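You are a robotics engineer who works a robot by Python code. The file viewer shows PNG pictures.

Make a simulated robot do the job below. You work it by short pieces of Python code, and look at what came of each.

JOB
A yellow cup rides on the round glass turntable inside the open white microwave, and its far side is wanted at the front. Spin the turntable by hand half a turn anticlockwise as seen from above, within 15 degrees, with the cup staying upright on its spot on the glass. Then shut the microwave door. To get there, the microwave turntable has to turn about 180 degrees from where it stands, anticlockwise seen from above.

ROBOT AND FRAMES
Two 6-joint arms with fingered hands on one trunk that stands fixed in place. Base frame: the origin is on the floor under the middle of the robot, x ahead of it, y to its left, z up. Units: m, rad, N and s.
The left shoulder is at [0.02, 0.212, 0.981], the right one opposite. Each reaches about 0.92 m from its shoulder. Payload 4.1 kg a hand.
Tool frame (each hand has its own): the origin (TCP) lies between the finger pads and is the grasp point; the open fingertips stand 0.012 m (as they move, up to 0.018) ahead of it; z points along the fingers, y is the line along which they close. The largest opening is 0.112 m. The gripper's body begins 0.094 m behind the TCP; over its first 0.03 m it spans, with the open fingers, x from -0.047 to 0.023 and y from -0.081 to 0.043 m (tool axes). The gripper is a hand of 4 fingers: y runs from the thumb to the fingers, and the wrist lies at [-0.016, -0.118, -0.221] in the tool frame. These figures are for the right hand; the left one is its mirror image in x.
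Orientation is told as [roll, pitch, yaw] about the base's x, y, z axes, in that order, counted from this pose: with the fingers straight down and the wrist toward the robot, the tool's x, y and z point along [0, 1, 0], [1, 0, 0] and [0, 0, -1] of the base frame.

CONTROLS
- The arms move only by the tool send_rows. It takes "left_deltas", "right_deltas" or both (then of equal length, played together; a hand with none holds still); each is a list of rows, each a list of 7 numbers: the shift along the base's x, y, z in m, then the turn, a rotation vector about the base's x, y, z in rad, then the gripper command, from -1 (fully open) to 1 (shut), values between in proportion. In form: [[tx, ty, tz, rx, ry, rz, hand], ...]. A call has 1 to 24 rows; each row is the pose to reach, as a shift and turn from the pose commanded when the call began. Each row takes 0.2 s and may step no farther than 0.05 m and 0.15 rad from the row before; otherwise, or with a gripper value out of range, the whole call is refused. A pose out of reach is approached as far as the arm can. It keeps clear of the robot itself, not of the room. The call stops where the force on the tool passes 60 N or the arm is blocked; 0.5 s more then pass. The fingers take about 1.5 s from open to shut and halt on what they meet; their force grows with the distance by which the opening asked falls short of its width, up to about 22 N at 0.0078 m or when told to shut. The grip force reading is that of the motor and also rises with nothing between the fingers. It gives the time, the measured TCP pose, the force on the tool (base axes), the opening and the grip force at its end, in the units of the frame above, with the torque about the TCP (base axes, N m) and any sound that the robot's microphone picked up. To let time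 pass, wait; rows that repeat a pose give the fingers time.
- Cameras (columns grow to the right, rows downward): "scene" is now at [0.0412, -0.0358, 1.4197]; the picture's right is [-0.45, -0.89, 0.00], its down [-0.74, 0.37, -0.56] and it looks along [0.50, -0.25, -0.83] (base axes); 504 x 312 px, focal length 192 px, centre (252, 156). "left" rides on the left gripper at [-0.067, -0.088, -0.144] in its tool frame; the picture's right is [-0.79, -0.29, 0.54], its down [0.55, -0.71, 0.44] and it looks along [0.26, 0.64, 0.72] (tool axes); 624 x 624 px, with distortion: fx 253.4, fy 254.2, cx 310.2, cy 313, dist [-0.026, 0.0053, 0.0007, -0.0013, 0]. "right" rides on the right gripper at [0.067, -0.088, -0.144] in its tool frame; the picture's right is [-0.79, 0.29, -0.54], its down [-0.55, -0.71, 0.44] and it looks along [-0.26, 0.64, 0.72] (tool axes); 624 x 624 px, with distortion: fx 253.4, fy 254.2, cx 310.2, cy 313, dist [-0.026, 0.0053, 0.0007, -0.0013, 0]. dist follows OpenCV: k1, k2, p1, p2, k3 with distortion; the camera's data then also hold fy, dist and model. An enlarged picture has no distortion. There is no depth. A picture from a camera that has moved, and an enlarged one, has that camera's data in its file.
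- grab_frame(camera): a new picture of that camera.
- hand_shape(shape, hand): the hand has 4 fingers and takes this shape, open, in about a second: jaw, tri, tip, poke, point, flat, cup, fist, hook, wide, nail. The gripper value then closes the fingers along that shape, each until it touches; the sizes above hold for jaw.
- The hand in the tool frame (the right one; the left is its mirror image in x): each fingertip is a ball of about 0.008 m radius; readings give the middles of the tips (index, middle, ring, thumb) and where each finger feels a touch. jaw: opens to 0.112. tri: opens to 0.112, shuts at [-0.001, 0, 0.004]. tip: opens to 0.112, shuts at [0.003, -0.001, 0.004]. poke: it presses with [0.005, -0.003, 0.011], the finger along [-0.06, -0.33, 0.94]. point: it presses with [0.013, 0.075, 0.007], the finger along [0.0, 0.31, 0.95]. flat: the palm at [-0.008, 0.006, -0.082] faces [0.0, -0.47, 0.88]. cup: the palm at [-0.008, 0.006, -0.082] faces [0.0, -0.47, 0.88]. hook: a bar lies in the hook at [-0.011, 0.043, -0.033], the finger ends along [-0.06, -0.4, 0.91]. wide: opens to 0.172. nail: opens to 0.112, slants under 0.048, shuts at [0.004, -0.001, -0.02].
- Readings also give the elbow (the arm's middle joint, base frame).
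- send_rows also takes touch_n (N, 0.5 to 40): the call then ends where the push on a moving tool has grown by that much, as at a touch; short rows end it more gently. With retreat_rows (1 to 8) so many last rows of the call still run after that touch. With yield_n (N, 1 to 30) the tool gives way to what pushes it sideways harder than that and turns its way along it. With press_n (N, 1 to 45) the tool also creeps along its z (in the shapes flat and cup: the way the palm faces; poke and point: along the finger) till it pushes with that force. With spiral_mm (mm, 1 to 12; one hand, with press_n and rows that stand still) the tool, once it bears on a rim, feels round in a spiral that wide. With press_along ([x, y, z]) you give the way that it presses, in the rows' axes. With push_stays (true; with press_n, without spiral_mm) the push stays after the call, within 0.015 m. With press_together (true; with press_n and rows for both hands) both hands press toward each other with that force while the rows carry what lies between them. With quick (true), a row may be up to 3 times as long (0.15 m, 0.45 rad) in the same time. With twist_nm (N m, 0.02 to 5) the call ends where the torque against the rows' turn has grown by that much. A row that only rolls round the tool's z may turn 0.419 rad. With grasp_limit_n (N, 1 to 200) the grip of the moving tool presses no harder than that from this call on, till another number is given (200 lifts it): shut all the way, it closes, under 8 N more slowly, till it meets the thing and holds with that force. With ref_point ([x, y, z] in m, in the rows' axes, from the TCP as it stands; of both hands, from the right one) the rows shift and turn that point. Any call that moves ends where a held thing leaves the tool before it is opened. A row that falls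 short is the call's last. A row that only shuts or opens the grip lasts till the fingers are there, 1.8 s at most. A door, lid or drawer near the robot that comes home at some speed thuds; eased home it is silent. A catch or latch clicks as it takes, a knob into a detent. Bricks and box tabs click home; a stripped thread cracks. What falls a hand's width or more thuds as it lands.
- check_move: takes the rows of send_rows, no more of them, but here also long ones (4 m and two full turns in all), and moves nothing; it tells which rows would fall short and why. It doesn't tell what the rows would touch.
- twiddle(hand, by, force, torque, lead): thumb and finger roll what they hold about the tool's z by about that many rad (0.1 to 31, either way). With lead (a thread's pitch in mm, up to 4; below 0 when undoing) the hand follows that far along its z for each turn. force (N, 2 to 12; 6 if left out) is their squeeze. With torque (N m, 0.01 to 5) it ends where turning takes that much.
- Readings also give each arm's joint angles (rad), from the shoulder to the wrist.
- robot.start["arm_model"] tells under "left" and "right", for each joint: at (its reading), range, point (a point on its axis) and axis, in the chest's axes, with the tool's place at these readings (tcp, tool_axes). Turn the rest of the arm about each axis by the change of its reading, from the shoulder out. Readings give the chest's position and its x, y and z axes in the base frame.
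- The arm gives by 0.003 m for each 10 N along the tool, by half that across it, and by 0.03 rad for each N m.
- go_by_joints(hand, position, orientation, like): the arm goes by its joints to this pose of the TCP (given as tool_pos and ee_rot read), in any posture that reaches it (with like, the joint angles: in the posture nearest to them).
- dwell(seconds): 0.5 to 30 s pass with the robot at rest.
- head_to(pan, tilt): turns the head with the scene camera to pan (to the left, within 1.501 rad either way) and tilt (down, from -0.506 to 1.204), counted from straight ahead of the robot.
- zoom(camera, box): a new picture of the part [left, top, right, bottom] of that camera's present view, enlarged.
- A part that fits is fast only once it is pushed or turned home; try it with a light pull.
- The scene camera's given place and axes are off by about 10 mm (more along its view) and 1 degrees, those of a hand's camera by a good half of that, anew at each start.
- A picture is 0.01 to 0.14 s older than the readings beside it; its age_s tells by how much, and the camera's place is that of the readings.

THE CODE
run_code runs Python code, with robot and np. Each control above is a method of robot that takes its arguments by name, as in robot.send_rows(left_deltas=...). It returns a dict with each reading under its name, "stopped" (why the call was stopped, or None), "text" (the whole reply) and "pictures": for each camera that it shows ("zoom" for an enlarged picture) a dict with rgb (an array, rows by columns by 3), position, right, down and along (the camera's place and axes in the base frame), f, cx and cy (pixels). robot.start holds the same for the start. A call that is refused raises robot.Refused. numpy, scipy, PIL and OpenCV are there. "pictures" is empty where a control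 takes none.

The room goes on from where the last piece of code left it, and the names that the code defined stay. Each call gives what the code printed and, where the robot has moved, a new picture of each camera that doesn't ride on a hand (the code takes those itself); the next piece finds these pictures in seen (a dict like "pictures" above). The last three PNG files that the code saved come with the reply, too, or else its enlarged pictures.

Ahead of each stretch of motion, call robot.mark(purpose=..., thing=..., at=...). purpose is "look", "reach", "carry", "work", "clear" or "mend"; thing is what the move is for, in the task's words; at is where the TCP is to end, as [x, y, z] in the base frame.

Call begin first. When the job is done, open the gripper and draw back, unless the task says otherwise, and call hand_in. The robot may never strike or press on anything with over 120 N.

Request:
begin()

```text
The code runs in /workdir/runs/start0.
time_s: 0.0
left_tool_pos: [0.3195, -0.0191, 1.2388]
left_ee_rot: [0.001, -0.001, -0.542]
left_contact_force: [-0.6, -0.4, -0.1]
left_torque: [0.01, 0.01, 0.01]
left_width: 0.1118
left_grip_force: 0.1
left_shape: jaw
left_fingertips: [[-0.0122, 0.0628, 0.0038], [0.0109, 0.0645, 0.0035], [0.0337, 0.0635, -0.0001], [0.0001, -0.0635, 0.0023]]
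left_joint angles: [-1.127, 0.126, 0.0, 1.564, -0.508, 1.227, 0.607]
left_elbow: [0.0554, 0.2665, 1.35]
right_tool_pos: [0.36, -0.4113, 1.2095]
right_ee_rot: [0.0, -0.001, -0.54]
right_contact_force: [-0.2, -0.9, -0.2]
right_torque: [0.0, -0.01, -0.04]
right_width: 0.1115
right_grip_force: 0.0
right_shape: jaw
right_fingertips: [[0.012, 0.0624, 0.0039], [-0.0114, 0.0642, 0.0042], [-0.0336, 0.0641, -0.0006], [0.0003, -0.0637, 0.0018]]
right_joint angles: [-0.243, -0.222, 0.0, 1.71, -0.785, 1.255, 0.777]
right_elbow: [-0.0269, -0.3509, 1.3245]
chest position: [-0.0004, 0.0007, 0.9799]
chest axes: [[1.0, 0.0, 0.0], [0.0, 1.0, 0.0], [0.0, 0.0, 1.0]]
head pan, tilt: [-0.466, 0.976]
at 0 s; pictures: scene
```

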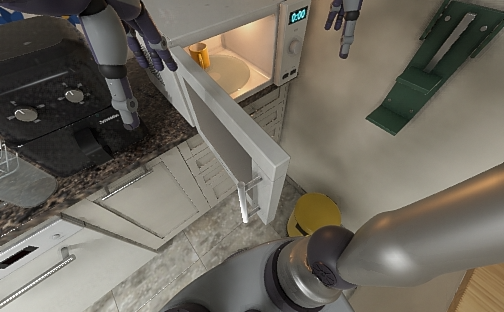

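```python
import numpy as np, cv2, json
from PIL import Image
print({k:v for k,v in robot.start.items() if k not in('pictures','text')})
def save(p,name,scale=1):
    im=Image.fromarray(np.asarray(p['rgb']).astype(np.uint8))
    if scale!=1: im=im.resize((int(im.width*scale),int(im.height*scale)),Image.LANCZOS)
    im.save(name)
P0={}
for c in ['scene','left','right']:
    r=robot.grab_frame(camera=c); P0[c]=r['pictures'][c]
    print(c,{k:v for k,v in P0[c].items() if k!='rgb'})
save(P0['scene'],'s.png',3);save(P0['left'],'l.png',1.5);save(P0['right'],'r.png',1.5)
```

```text
{'stopped': None, 'time_s': 0.0, 'left_tool_pos': [0.3195, -0.0191, 1.2388], 'left_ee_rot': [0.001, -0.001, -0.542], 'left_contact_force': [-0.6, -0.4, -0.1], 'left_torque': [0.01, 0.01, 0.01], 'left_width': 0.1118, 'left_grip_force': 0.1, 'left_shape': 'jaw', 'left_fingertips': [[-0.0122, 0.0628, 0.0038], [0.0109, 0.0645, 0.0035], [0.0337, 0.0635, -0.0001], [0.0001, -0.0635, 0.0023]], 'left_joint angles': [-1.127, 0.126, 0.0, 1.564, -0.508, 1.227, 0.607], 'left_elbow': [0.0554, 0.2665, 1.35], 'right_tool_pos': [0.36, -0.4113, 1.2095], 'right_ee_rot': [0.0, -0.001, -0.54], 'right_contact_force': [-0.2, -0.9, -0.2], 'right_torque': [0.0, -0.01, -0.04], 'right_width': 0.1115, 'right_grip_force': 0.0, 'right_shape': 'jaw', 'right_fingertips': [[0.012, 0.0624, 0.0039], [-0.0114, 0.0642, 0.0042], [-0.0336, 0.0641, -0.0006], [0.0003, -0.0637, 0.0018]], 'right_joint angles': [-0.243, -0.222, 0.0, 1.71, -0.785, 1.255, 0.777], 'right_elbow': [-0.0269, -0.3509, 1.3245], 'chest position': [-0.0004, 0.0007, 0.9799], 'chest axes': [[1.0, 0.0, 0.0], [0.0, 1.0, 0.0], [0.0, 0.0, 1.0]], 'head pan, tilt': [-0.466, 0.976], 'arm_model': {'left': {'at': [-1.12766, 0.12514, 0.0, 1.56399, -0.50824, 1.22697, 0.60737], 'range':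 [[-2.25147, 2.25147], [-1.46608, 2.05949], [0.0, 0.0], [0.03491, 2.56563], [-2.86234, 2.86234], [-2.00713, 2.00713], [-3.00197, 3.00197]], 'point': [[0.02, 0.1566, -0.1514], [0.02, 0.2119, 0.0], [0.026, 0.2381, 0.1084], [0.0554, 0.267, 0.3682], [0.0955, 0.1964, 0.4211], [0.2277, 0.0571, 0.4801], [0.2638, 0.0353, 0.4243]], 'axis': [[0.0, 0.3429, 0.9394], [0.9034, 0.4028, -0.147], [0.0, 0.0, 0.0], [0.9034, 0.4028, -0.147], [-0.4258, 0.8832, -0.1967], [0.8139, 0.4689, 0.3432], [-0.5157, 0.3108, 0.7984]], 'slides': [False, False, False, False, False, False, False], 'tcp': [0.3205, -0.0181, 0.2588], 'tool_axes': [[0.5155, 0.8569, -0.0005], [0.8569, -0.5155, 0.0004], [0.0001, -0.0006, -1.0]]}, 'right': {'at': [-0.2426, -0.22201, 0.0, 1.70972, -0.7854, 1.25489, 0.7765], 'range': [[-2.25147, 2.25147], [-1.46608, 2.05949], [0.0, 0.0], [0.03491, 2.56563], [-2.86234, 2.86234], [-2.00713, 2.00713], [-3.00197, 3.00197]], 'point': [[0.02, -0.1566, -0.1514], [0.02, -0.2119, 0.0], [-0.0039, -0.2548, 0.1003], [-0.0252, -0.3497, 0.3448], [0.0588, -0.3451, 0.3929], [0.2506, -0.3639, 0.4498], [0.2867, -0.3855, 0.3939]], 'axis': [[0.0, 0.3429, -0.9394], [-0.2403, 0.9119, 0.3329], [0.0, 0.0, 0.0], [-0.2403, 0.9119, 0.3329], [0.9674, 0.1965, 0.16], [-0.113, 0.8996, -0.4218], [0.5161, -0.3096, -0.7986]], 'slides': [False, False, False, False, False, False, False], 'tcp': [0.3605, -0.4105, 0.2285], 'tool_axes': [[0.5145, 0.8575, 0.0], [0.8575, -0.5145, 0.0], [0.0, 0.0, -1.0]]}}}
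scene {'position': array([ 0.0412, -0.0358,  1.4197]), 'right': array([-0.4494, -0.8933,  0.    ]), 'down': array([-0.7393,  0.372 , -0.5613]), 'along': array([ 0.5014, -0.2522, -0.8276]), 'f': 192.0, 'cx': 252.0, 'cy': 156.0, 'age_s': 0.033}
left {'position': array([ 0.2114, -0.0298,  1.3845]), 'right': array([-0.6544, -0.5316, -0.5378]), 'down': array([-0.3239,  0.8397, -0.4359]), 'along': array([ 0.6833, -0.1111, -0.7216]), 'f': 253.4, 'cx': 310.2, 'cy': 313.0, 'fy': 254.2, 'dist': array([-0.026 ,  0.0053,  0.0007, -0.0013,  0.    ]), 'model': 'radial', 'age_s': 0.031}
right {'position': array([ 0.3201, -0.3085,  1.3532]), 'right': array([-0.1629, -0.8258,  0.5399]), 'down': array([-0.8939, -0.1081, -0.435 ]), 'along': array([ 0.4176, -0.5535, -0.7206]), 'f': 253.4, 'cx': 310.2, 'cy': 313.0, 'fy': 254.2, 'dist': array([-0.026 ,  0.0053,  0.0007, -0.0013,  0.    ]), 'model': 'radial', 'age_s': 0.021}
at 0 s; pictures: s.png, l.png, r.png
```

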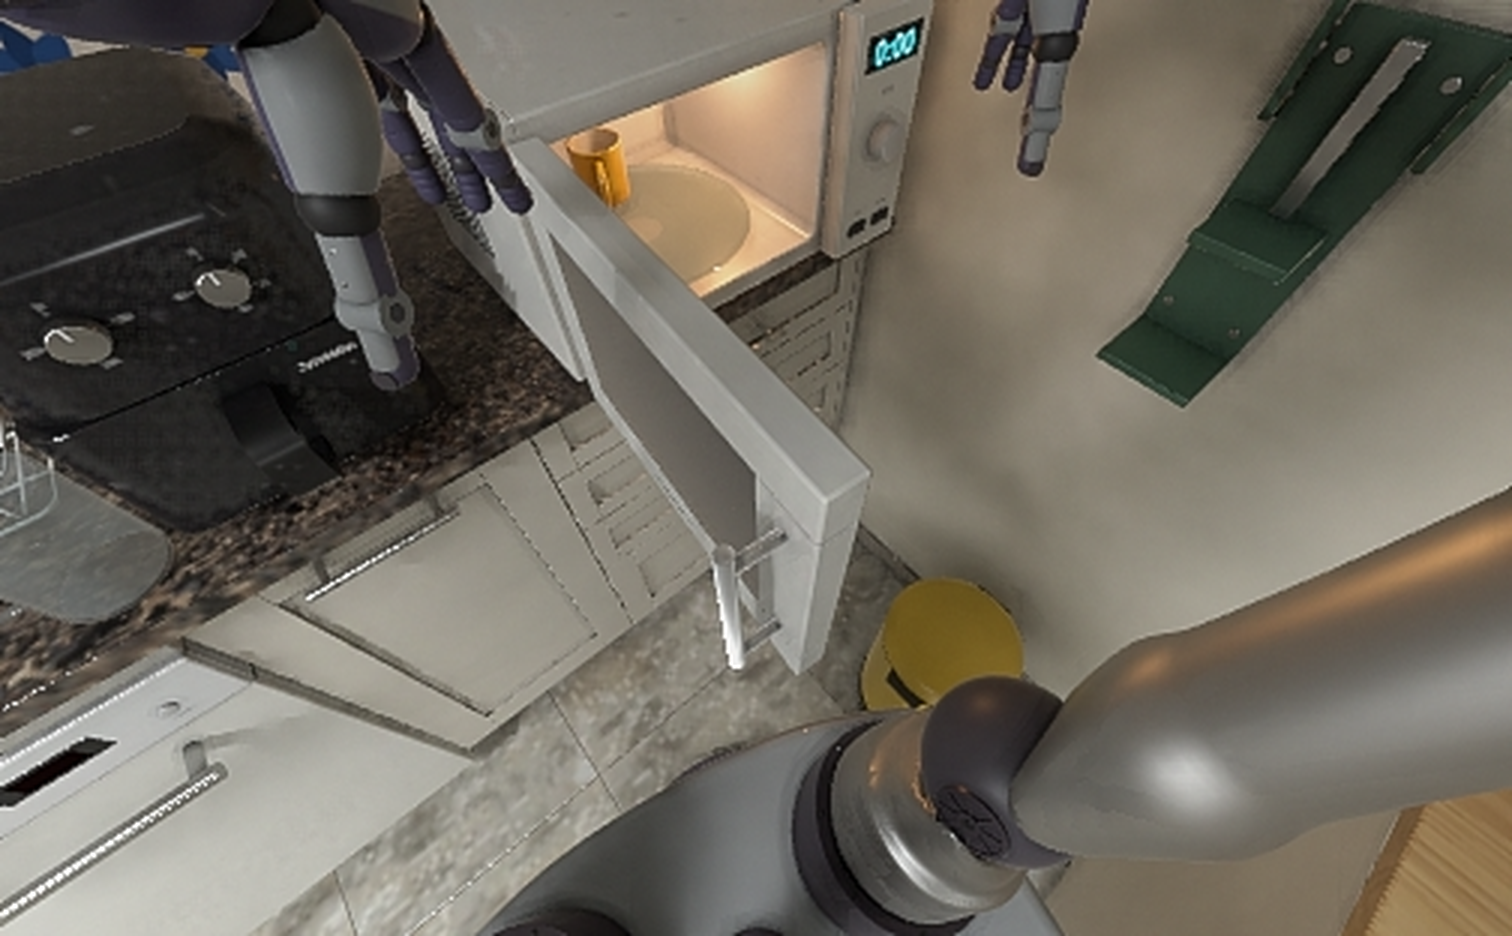

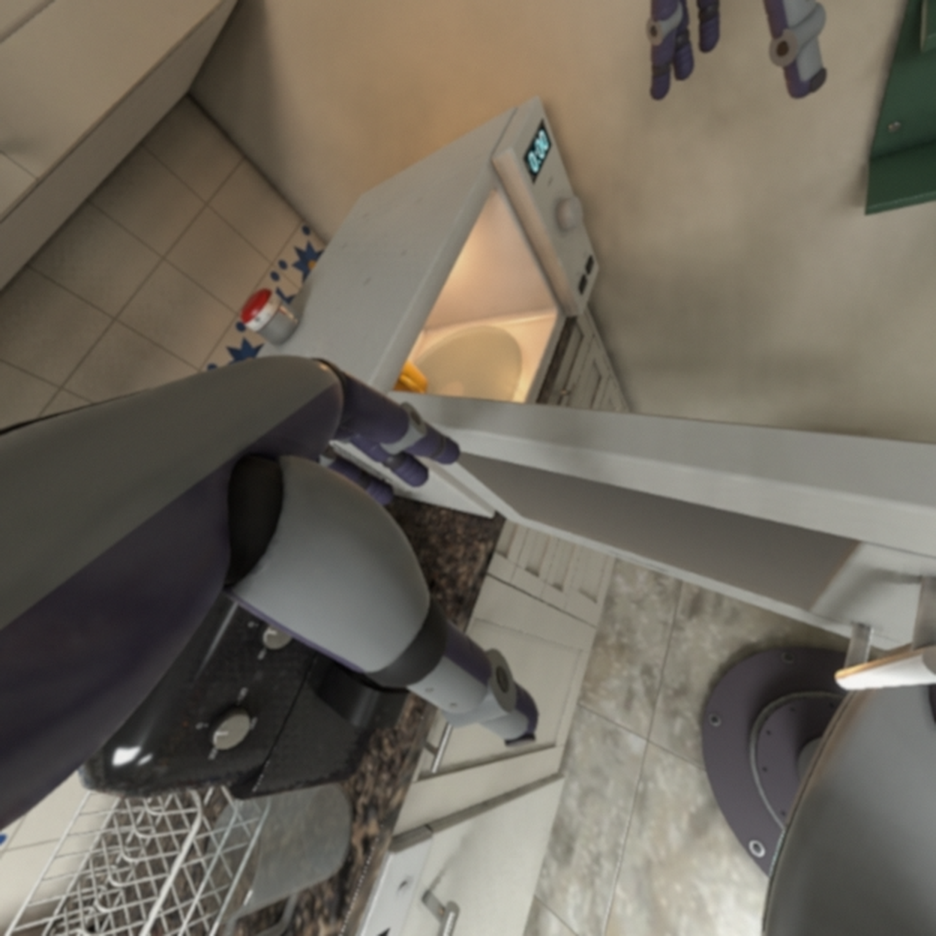

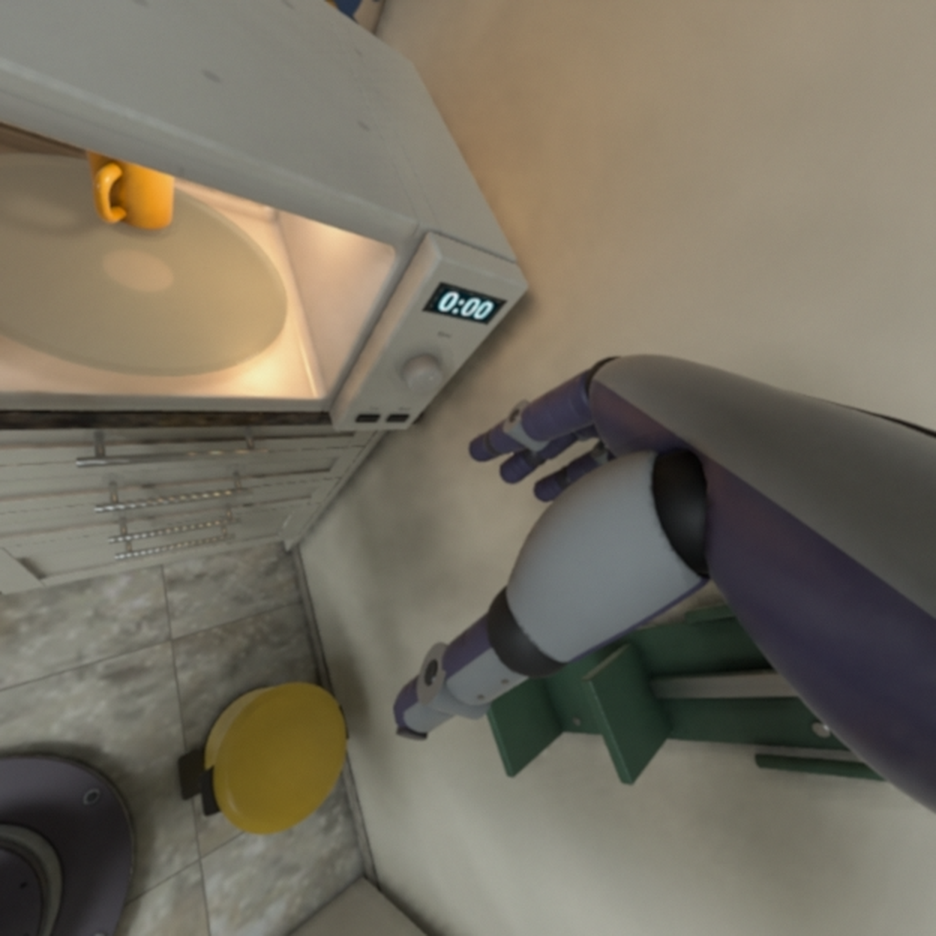

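```python
Z={}
Z['s']=robot.zoom(camera='scene',box=[160,0,320,110])['pictures']['zoom']
Z['l']=robot.zoom(camera='left',box=[230,50,430,290])['pictures']['zoom']
Z['r']=robot.zoom(camera='right',box=[0,60,370,310])['pictures']['zoom']
for k,p in Z.items():
    print(k,p['rgb'].shape,{a:b for a,b in p.items() if a!='rgb'}); save(p,'z'+k+'.png',1)
```

```text
s (312, 504, 3) {'position': array([ 0.0412, -0.0358,  1.4197]), 'right': array([-0.4494, -0.8933,  0.    ]), 'down': array([-0.7393,  0.372 , -0.5613]), 'along': array([ 0.5014, -0.2522, -0.8276]), 'f': 544.6, 'cx': 286.0, 'cy': 442.5, 'age_s': 0.033}
l (624, 624, 3) {'position': array([ 0.2114, -0.0298,  1.3845]), 'right': array([-0.6544, -0.5316, -0.5378]), 'down': array([-0.3239,  0.8397, -0.4359]), 'along': array([ 0.6833, -0.1111, -0.7216]), 'f': 639.8, 'cx': 258.9, 'cy': 681.8, 'age_s': 0.031}
r (624, 624, 3) {'position': array([ 0.3201, -0.3085,  1.3532]), 'right': array([-0.1629, -0.8258,  0.5399]), 'down': array([-0.8939, -0.1081, -0.435 ]), 'along': array([ 0.4176, -0.5535, -0.7206]), 'f': 415.5, 'cx': 522.7, 'cy': 527.9, 'age_s': 0.021}
at 0 s; pictures: zs.png, zl.png, zr.png
```

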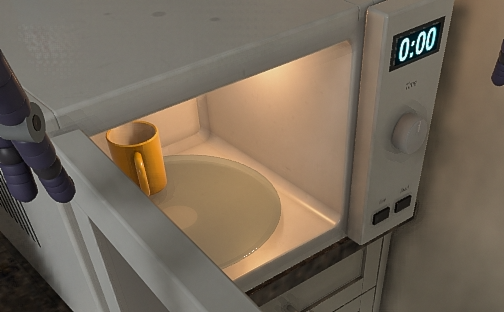

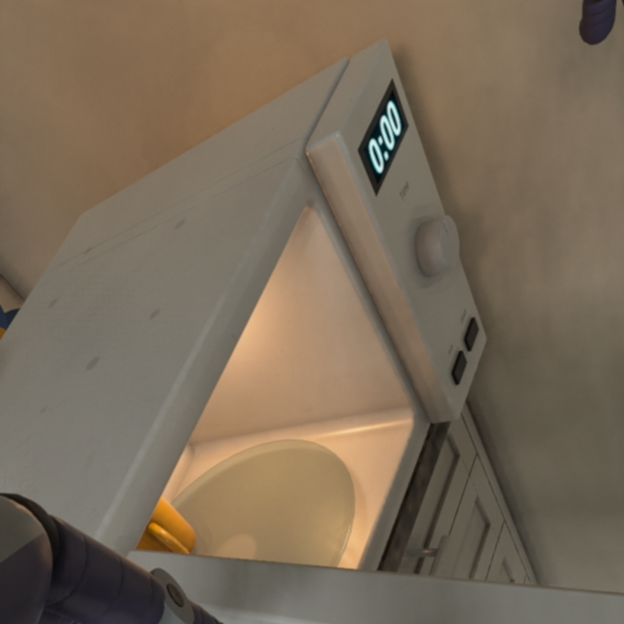

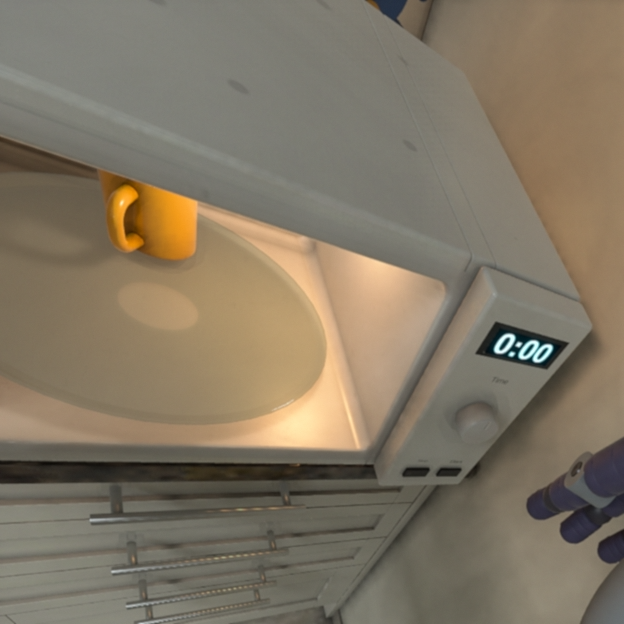

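```python
def ray(p,u,v):
    if 'dist' in p:
        K=np.array([[p['f'],0,p['cx']],[0,p['fy'],p['cy']],[0,0,1.]])
        x,y=cv2.undistortPoints(np.array([[[u,v]]],float),K,np.array(p['dist']))[0,0]
    else: x,y=(u-p['cx'])/p['f'],(v-p['cy'])/p['f']
    d=np.array(p['along'])+x*np.array(p['right'])+y*np.array(p['down'])
    return np.array(p['position']),d/np.linalg.norm(d)
def tri(*obs):
    A=np.zeros((3,3));b=np.zeros(3);R=[]
    for p,u,v in obs:
        o,d=ray(p,u,v);M=np.eye(3)-np.outer(d,d);A+=M;b+=M@o;R.append((o,M))
    X=np.linalg.solve(A,b)
    return X.round(4),[round(float(np.linalg.norm(M@(X-o))),4) for o,M in R]
def onz(p,u,v,z):
    o,d=ray(p,u,v);return o+d*(z-o[2])/d[2]
def proj(p,X):
    X=np.atleast_2d(X)-np.array(p['position']);z=X@p['along'];x=X@p['right']/z;y=X@p['down']/z
    if 'dist' in p:
        k1,k2,p1,p2,k3=p['dist'];r2=x*x+y*y;s=1+k1*r2+k2*r2*r2
        x,y=x*s+2*p1*x*y+p2*(r2+2*x*x),y*s+p1*(r2+2*y*y)+2*p2*x*y
    return np.c_[x*p['f']+p['cx'],y*p.get('fy',p['f'])+p['cy']]
s,l,r=Z['s'],Z['l'],Z['r']
print('disp TL',tri((s,392,36),(l,358,150),(r,496,322)))
print('disp BR',tri((s,440,54),(l,408,125),(r,548,369)))
print('disp TR',tri((s,445,15),(l,392,79),(r,569,343)))
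print('disp BL',tri((s,389,71),(l,377,196),(r,476,353)))
print('btn1',tri((s,381,215),(l,459,367),(r,416,472)))
print('btn2',tri((s,403,204),(l,472,334),(r,449,472)))
print('cav TR',tri((s,350,40),(l,310,204),(r,445,284)))
print('cav BR',tri((s,340,224),(l,415,415),(r,366,451)))
print('cav backBR',tri((s,208,136),(l,192,446),(r,313,243)))
print('panel BR',tri((s,412,217),(l,486,340),(r,461,483)))
print('panel BL',tri((s,360,245),(l,459,418),(r,381,485)))
print('panel TR',tri((l,387,40),(r,593,327)))
print('top back R',tri((l,80,214),(r,462,72)))
print('hub',tri((s,181,216),(r,158,306)))
save(Z['s'],'zs.png',3);save(Z['r'],'zr.png',2)
```

```text
disp TL (array([ 0.6209, -0.4601,  1.1711]), [0.0032, 0.0011, 0.0039])
disp BR (array([ 0.6456, -0.5505,  1.1317]), [0.0022, 0.0034, 0.0041])
disp TR (array([ 0.643 , -0.5465,  1.1699]), [0.0045, 0.0025, 0.0053])
disp BL (array([ 0.6184, -0.4589,  1.1376]), [0.0031, 0.002, 0.0034])
btn1 (array([ 0.6122, -0.4713,  0.9559]), [0.0039, 0.0053, 0.0036])
btn2 (array([ 0.6235, -0.5165,  0.9536]), [0.0042, 0.0054, 0.0037])
cav TR (array([ 0.6463, -0.4202,  1.166 ]), [0.0026, 0.0012, 0.0023])
cav BR (array([ 0.6342, -0.4164,  0.9472]), [0.0043, 0.0059, 0.0032])
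cav backBR (array([ 0.9658, -0.3467,  0.945 ]), [0.0067, 0.0021, 0.0046])
panel BR (array([ 0.6423, -0.5558,  0.9098]), [0.0037, 0.0059, 0.0045])
panel BL (array([ 0.6087, -0.4402,  0.9195]), [0.0026, 0.0041, 0.0028])
panel TR (array([ 0.6585, -0.5713,  1.1828]), [0.0018, 0.0018])
top back R (array([ 1.0548, -0.4707,  1.1891]), [0.0023, 0.0023])
hub (array([ 0.7393, -0.2169,  0.9603]), [0.0034, 0.0034])
at 0 s; pictures: zs.png, zr.png
```

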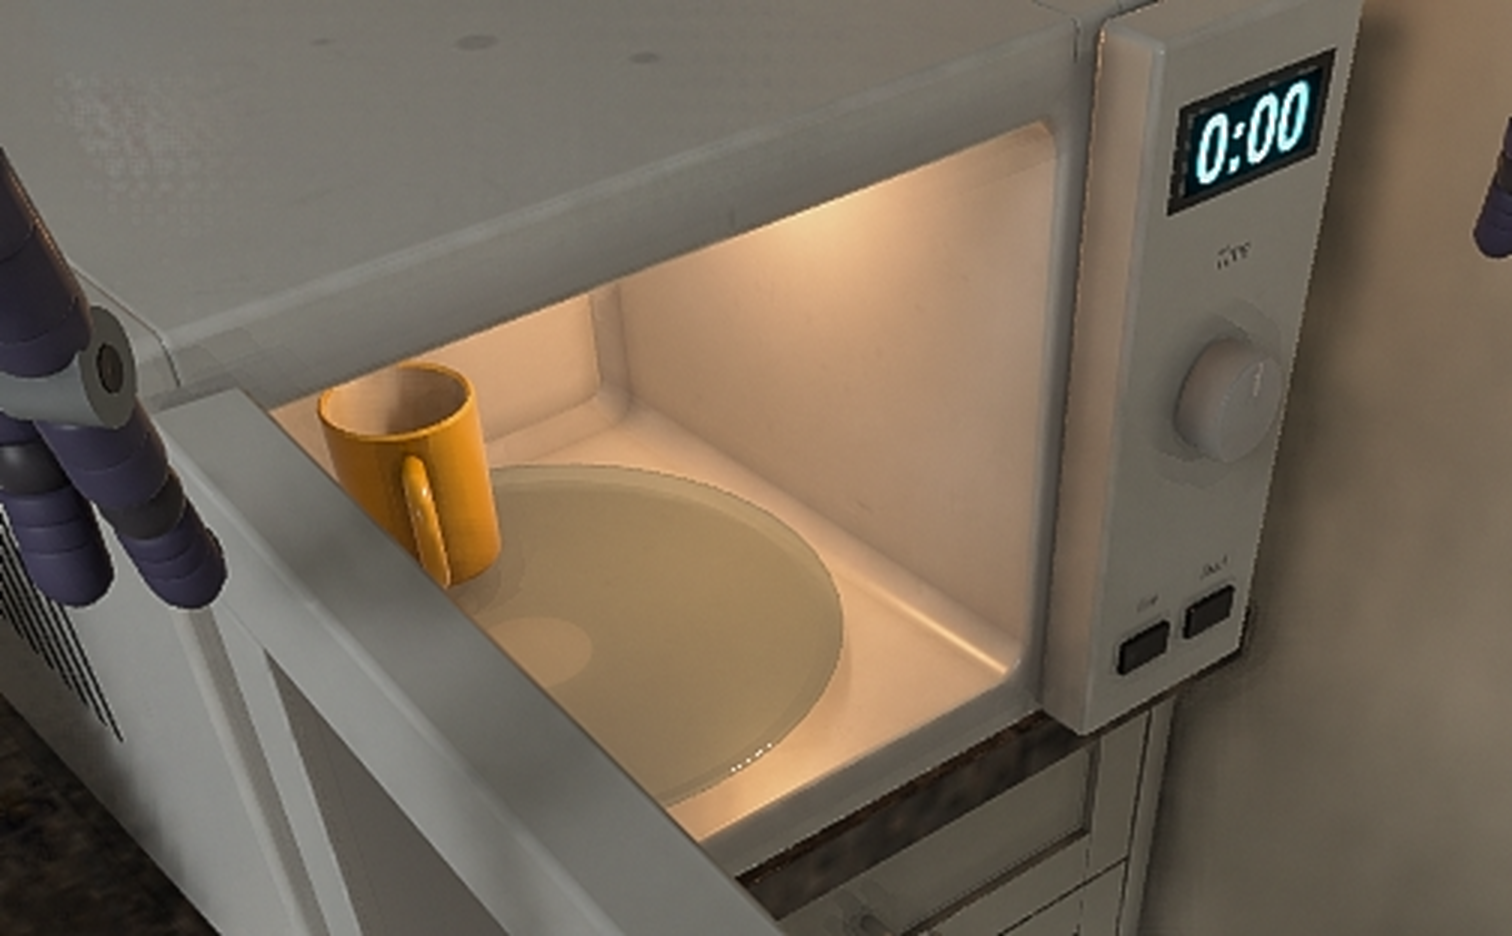

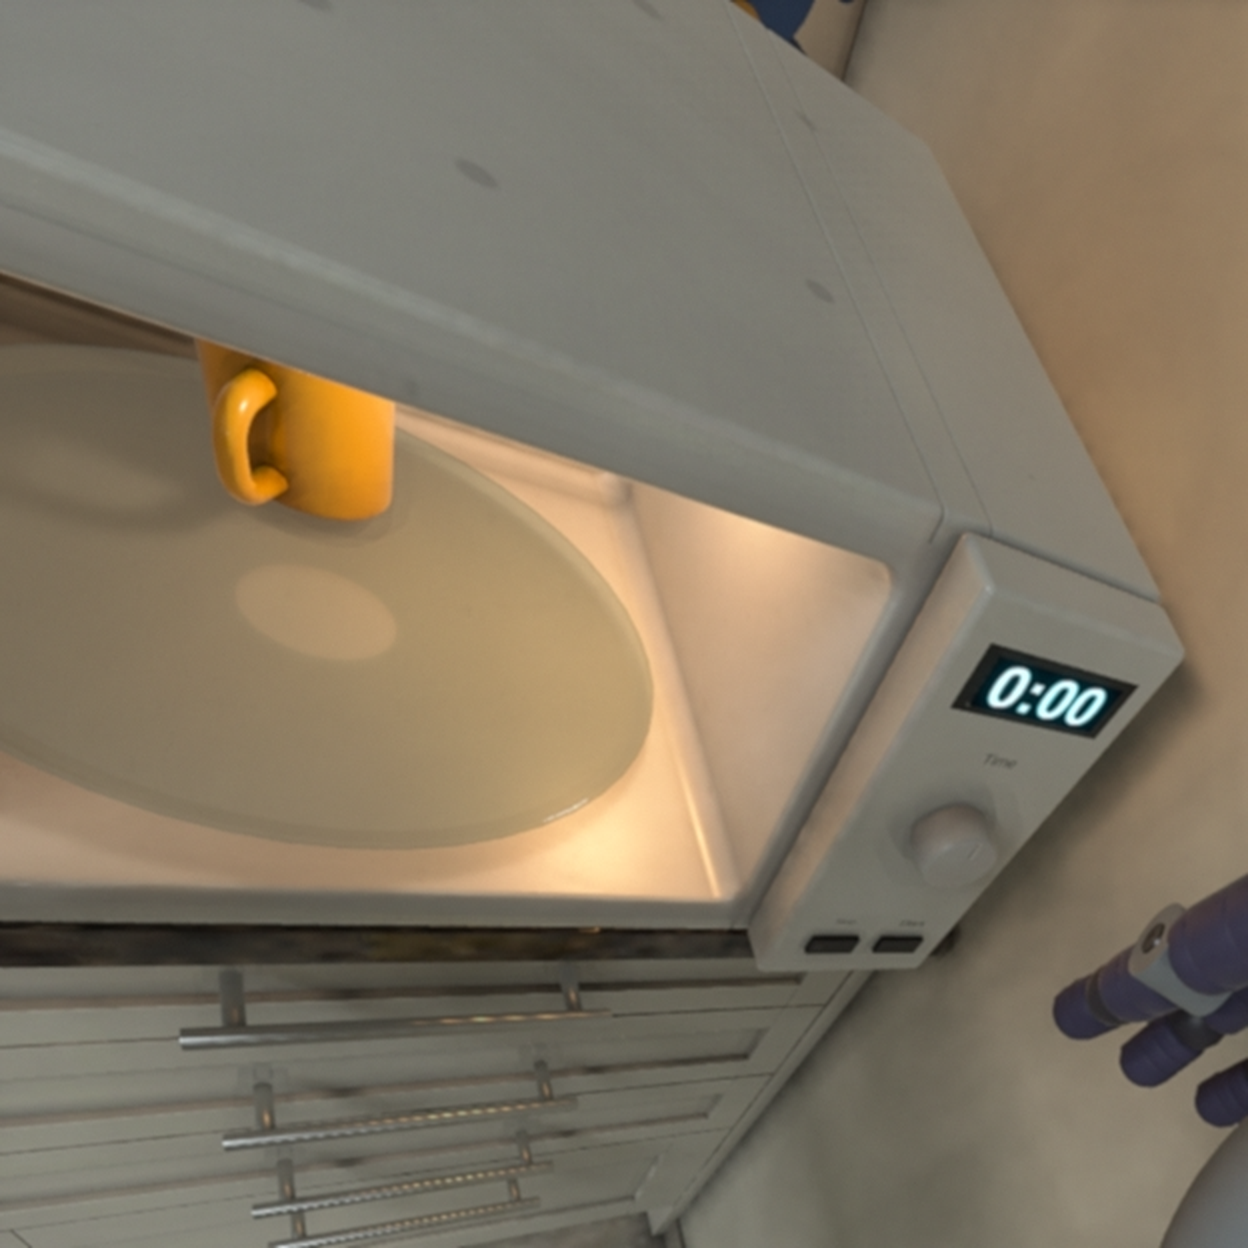

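```python
Z['s2']=robot.zoom(camera='scene',box=[130,30,330,230])['pictures']['zoom']
Z['l2']=robot.zoom(camera='left',box=[250,200,624,500])['pictures']['zoom']
Z['r2']=robot.zoom(camera='right',box=[0,80,220,300])['pictures']['zoom']
for k in ['s2','l2','r2']:
    p=Z[k];print(k,p['rgb'].shape,p['f'],p['cx'],p['cy']); save(p,'z'+k+'.png',3 if k[0]=='s' else 2)
```

```text
s2 (312, 504, 3) 299.5 286.3 196.6
l2 (624, 624, 3) 409.3 98.0 250.9
r2 (624, 624, 3) 691.9 870.8 657.2
at 0 s; pictures: zs2.png, zl2.png, zr2.png
```

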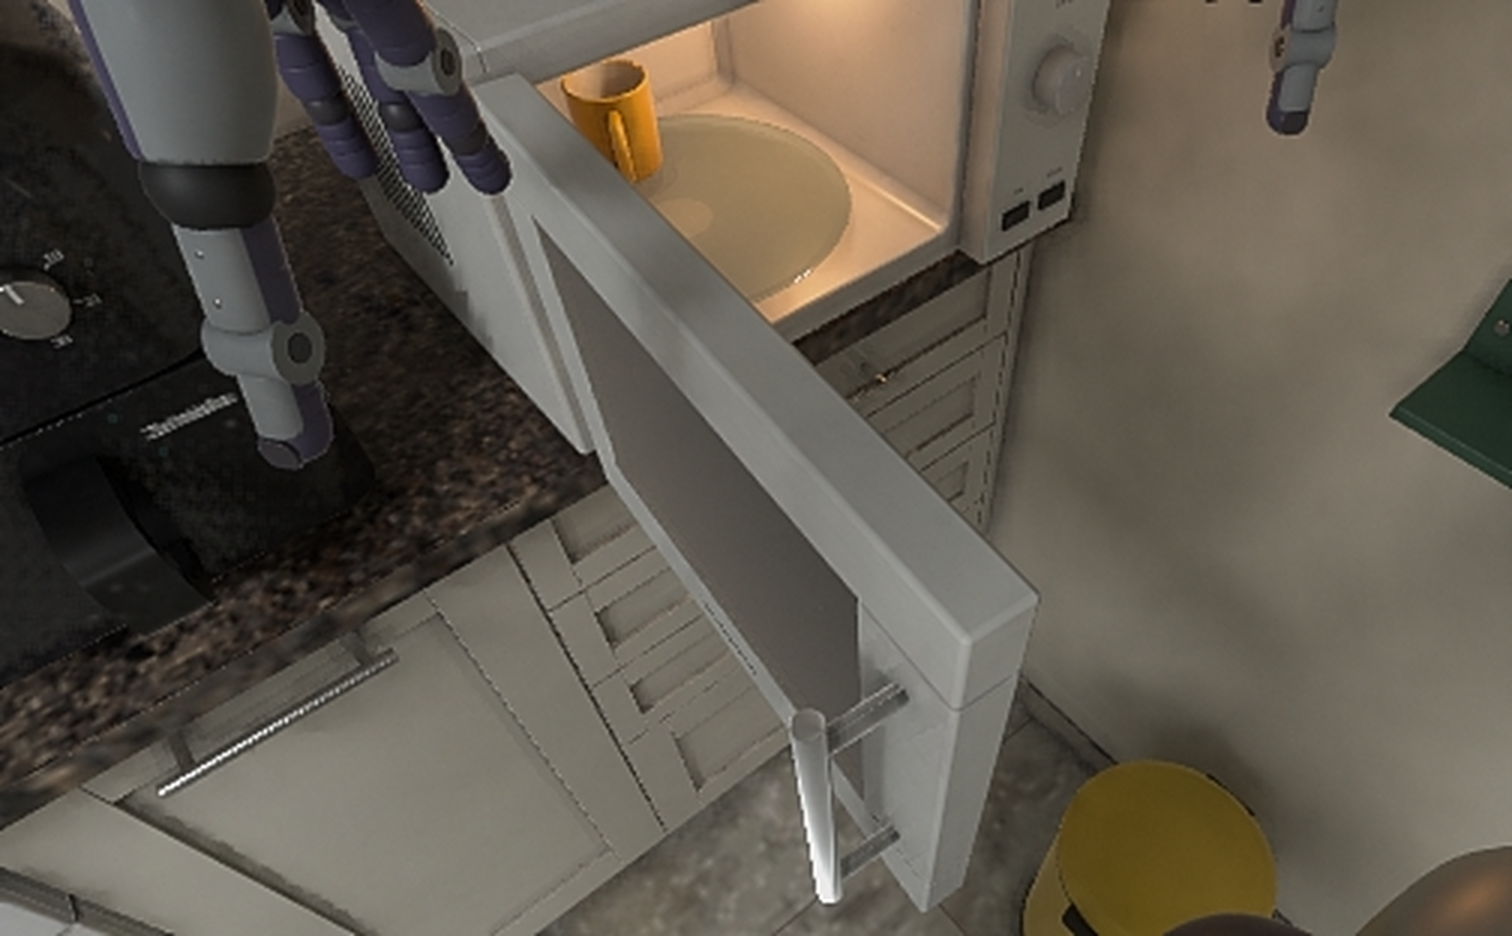

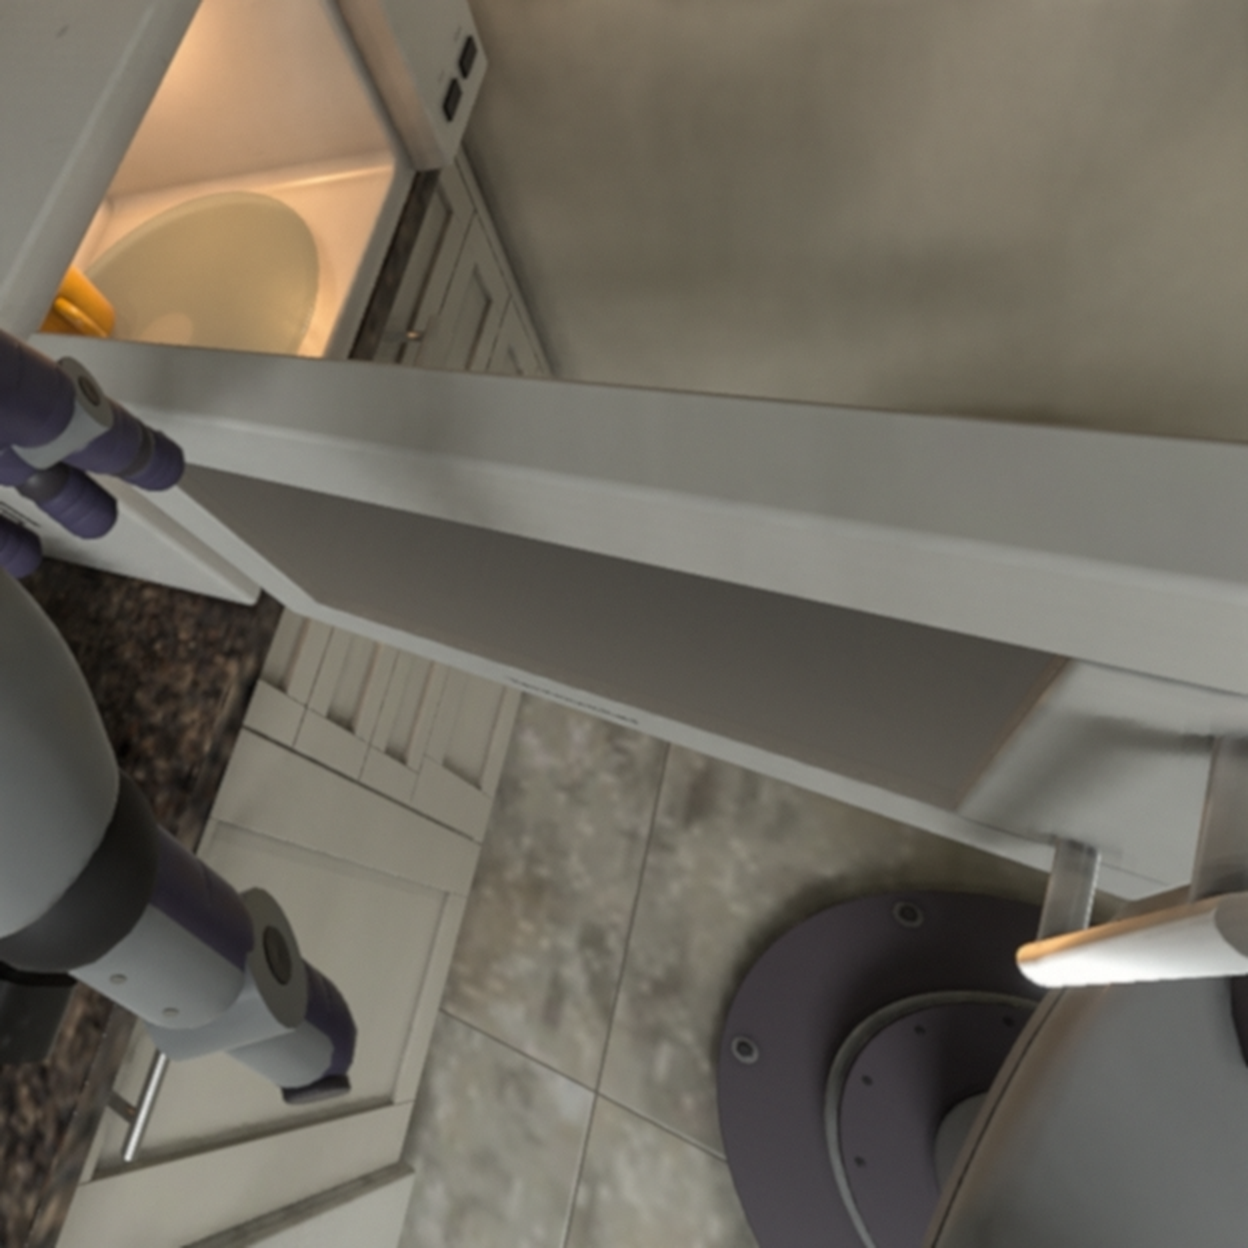

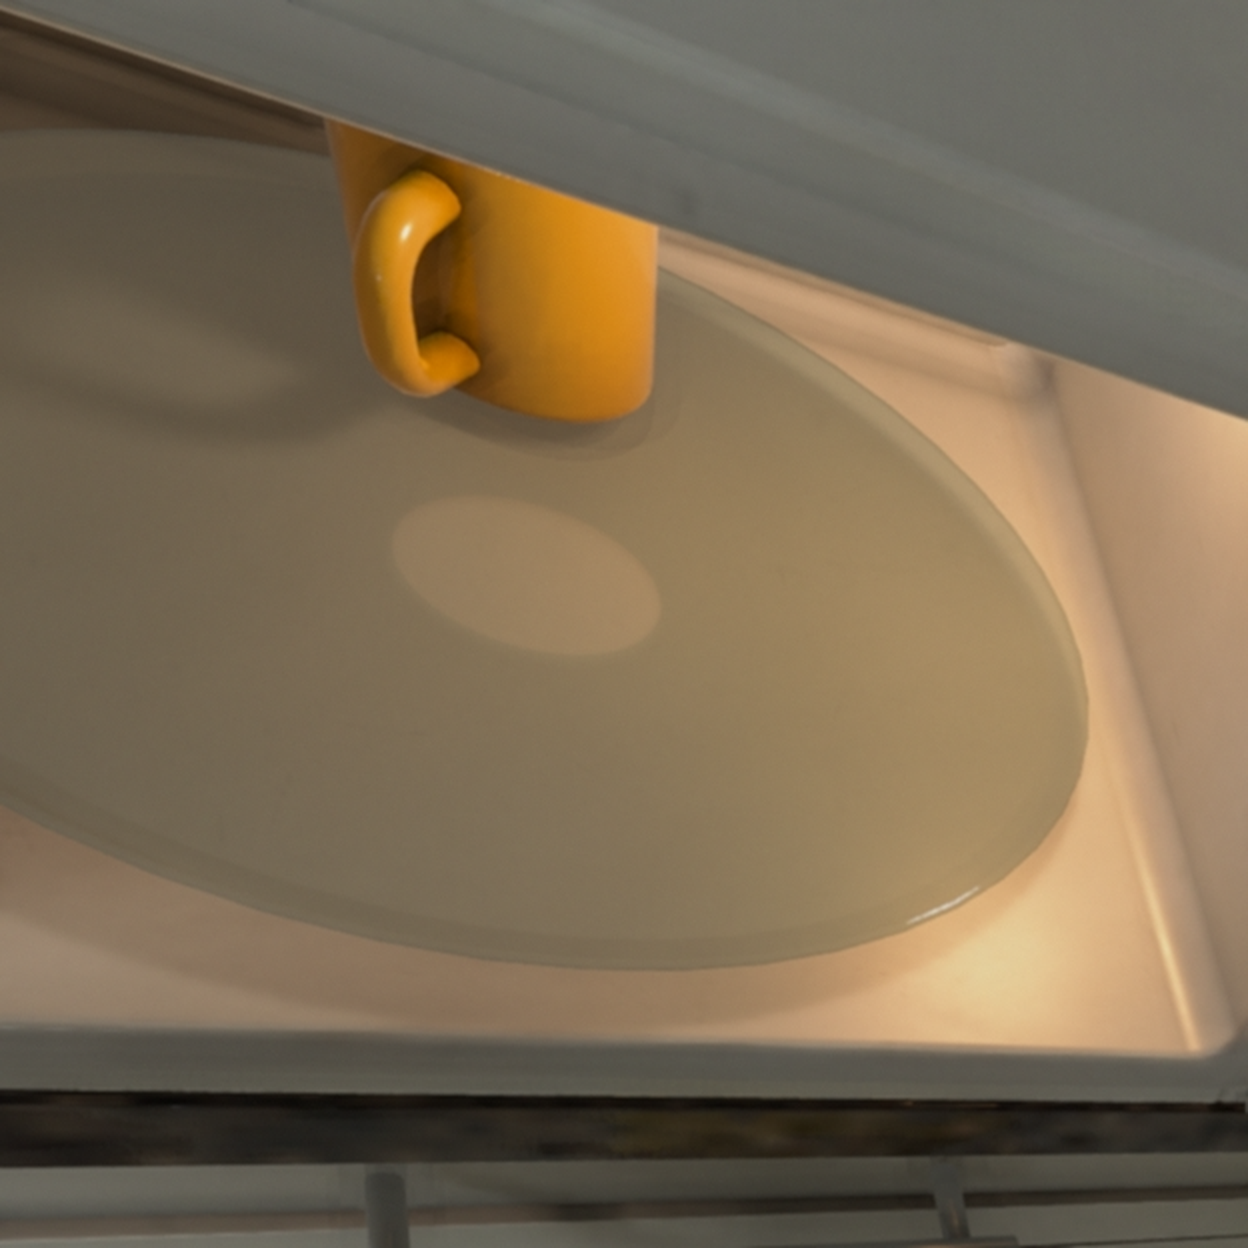

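```python
Z['s3']=robot.zoom(camera='scene',box=[260,0,380,90])['pictures']['zoom']
Z['l3']=robot.zoom(camera='left',box=[320,0,560,220])['pictures']['zoom']
Z['r3']=robot.zoom(camera='right',box=[200,140,400,340])['pictures']['zoom']
from scipy.spatial.transform import Rotation as Rot
R0=np.array([[0,1,0],[1,0,0],[0,0,-1.]]).T
def Rof(rpy): return Rot.from_euler('xyz',rpy).as_matrix()@R0
st=robot.start
tipsW={h:np.array(st[h+'_tool_pos'])+np.array(st[h+'_fingertips'])@Rof(st[h+'_ee_rot']).T for h in('left','right')}
print(Rof(st['right_ee_rot']).T)
def draw(p,name,sc,pts=[],lines=[]):
    im=cv2.resize(np.asarray(p['rgb']).astype(np.uint8),None,fx=sc,fy=sc,interpolation=cv2.INTER_CUBIC)
    for X in pts:
        X=np.atleast_2d(X); ok=(X-p['position'])@p['along']>0.02
        for u,v in proj(p,X[ok]):
            if abs(u)<5000 and abs(v)<5000: cv2.circle(im,(int(u*sc),int(v*sc)),3,(255,0,0),-1)
    for X in lines:
        X=np.asarray(X); ok=(X-p['position'])@p['along']>0.02
        if ok.sum()>1:
            q=np.clip(proj(p,X[ok])*sc,-1e4,1e4)
            cv2.polylines(im,[q.astype(np.int32)],False,(0,255,0),1,cv2.LINE_AA)
    Image.fromarray(im).save(name)
for k in ['s3','l3','r3']:
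    draw(Z[k],'z'+k+'.png',3 if k[0]=='s' else 2,[tipsW['left'],tipsW['right']])
```

```text
[[ 5.14135992e-01  8.57708681e-01 -5.42101086e-20]
 [ 8.57708253e-01 -5.14135735e-01  9.99999833e-04]
 [ 8.57708538e-04 -5.14135906e-04 -9.99999500e-01]]
at 0 s; pictures: zs3.png, zl3.png, zr3.png
```

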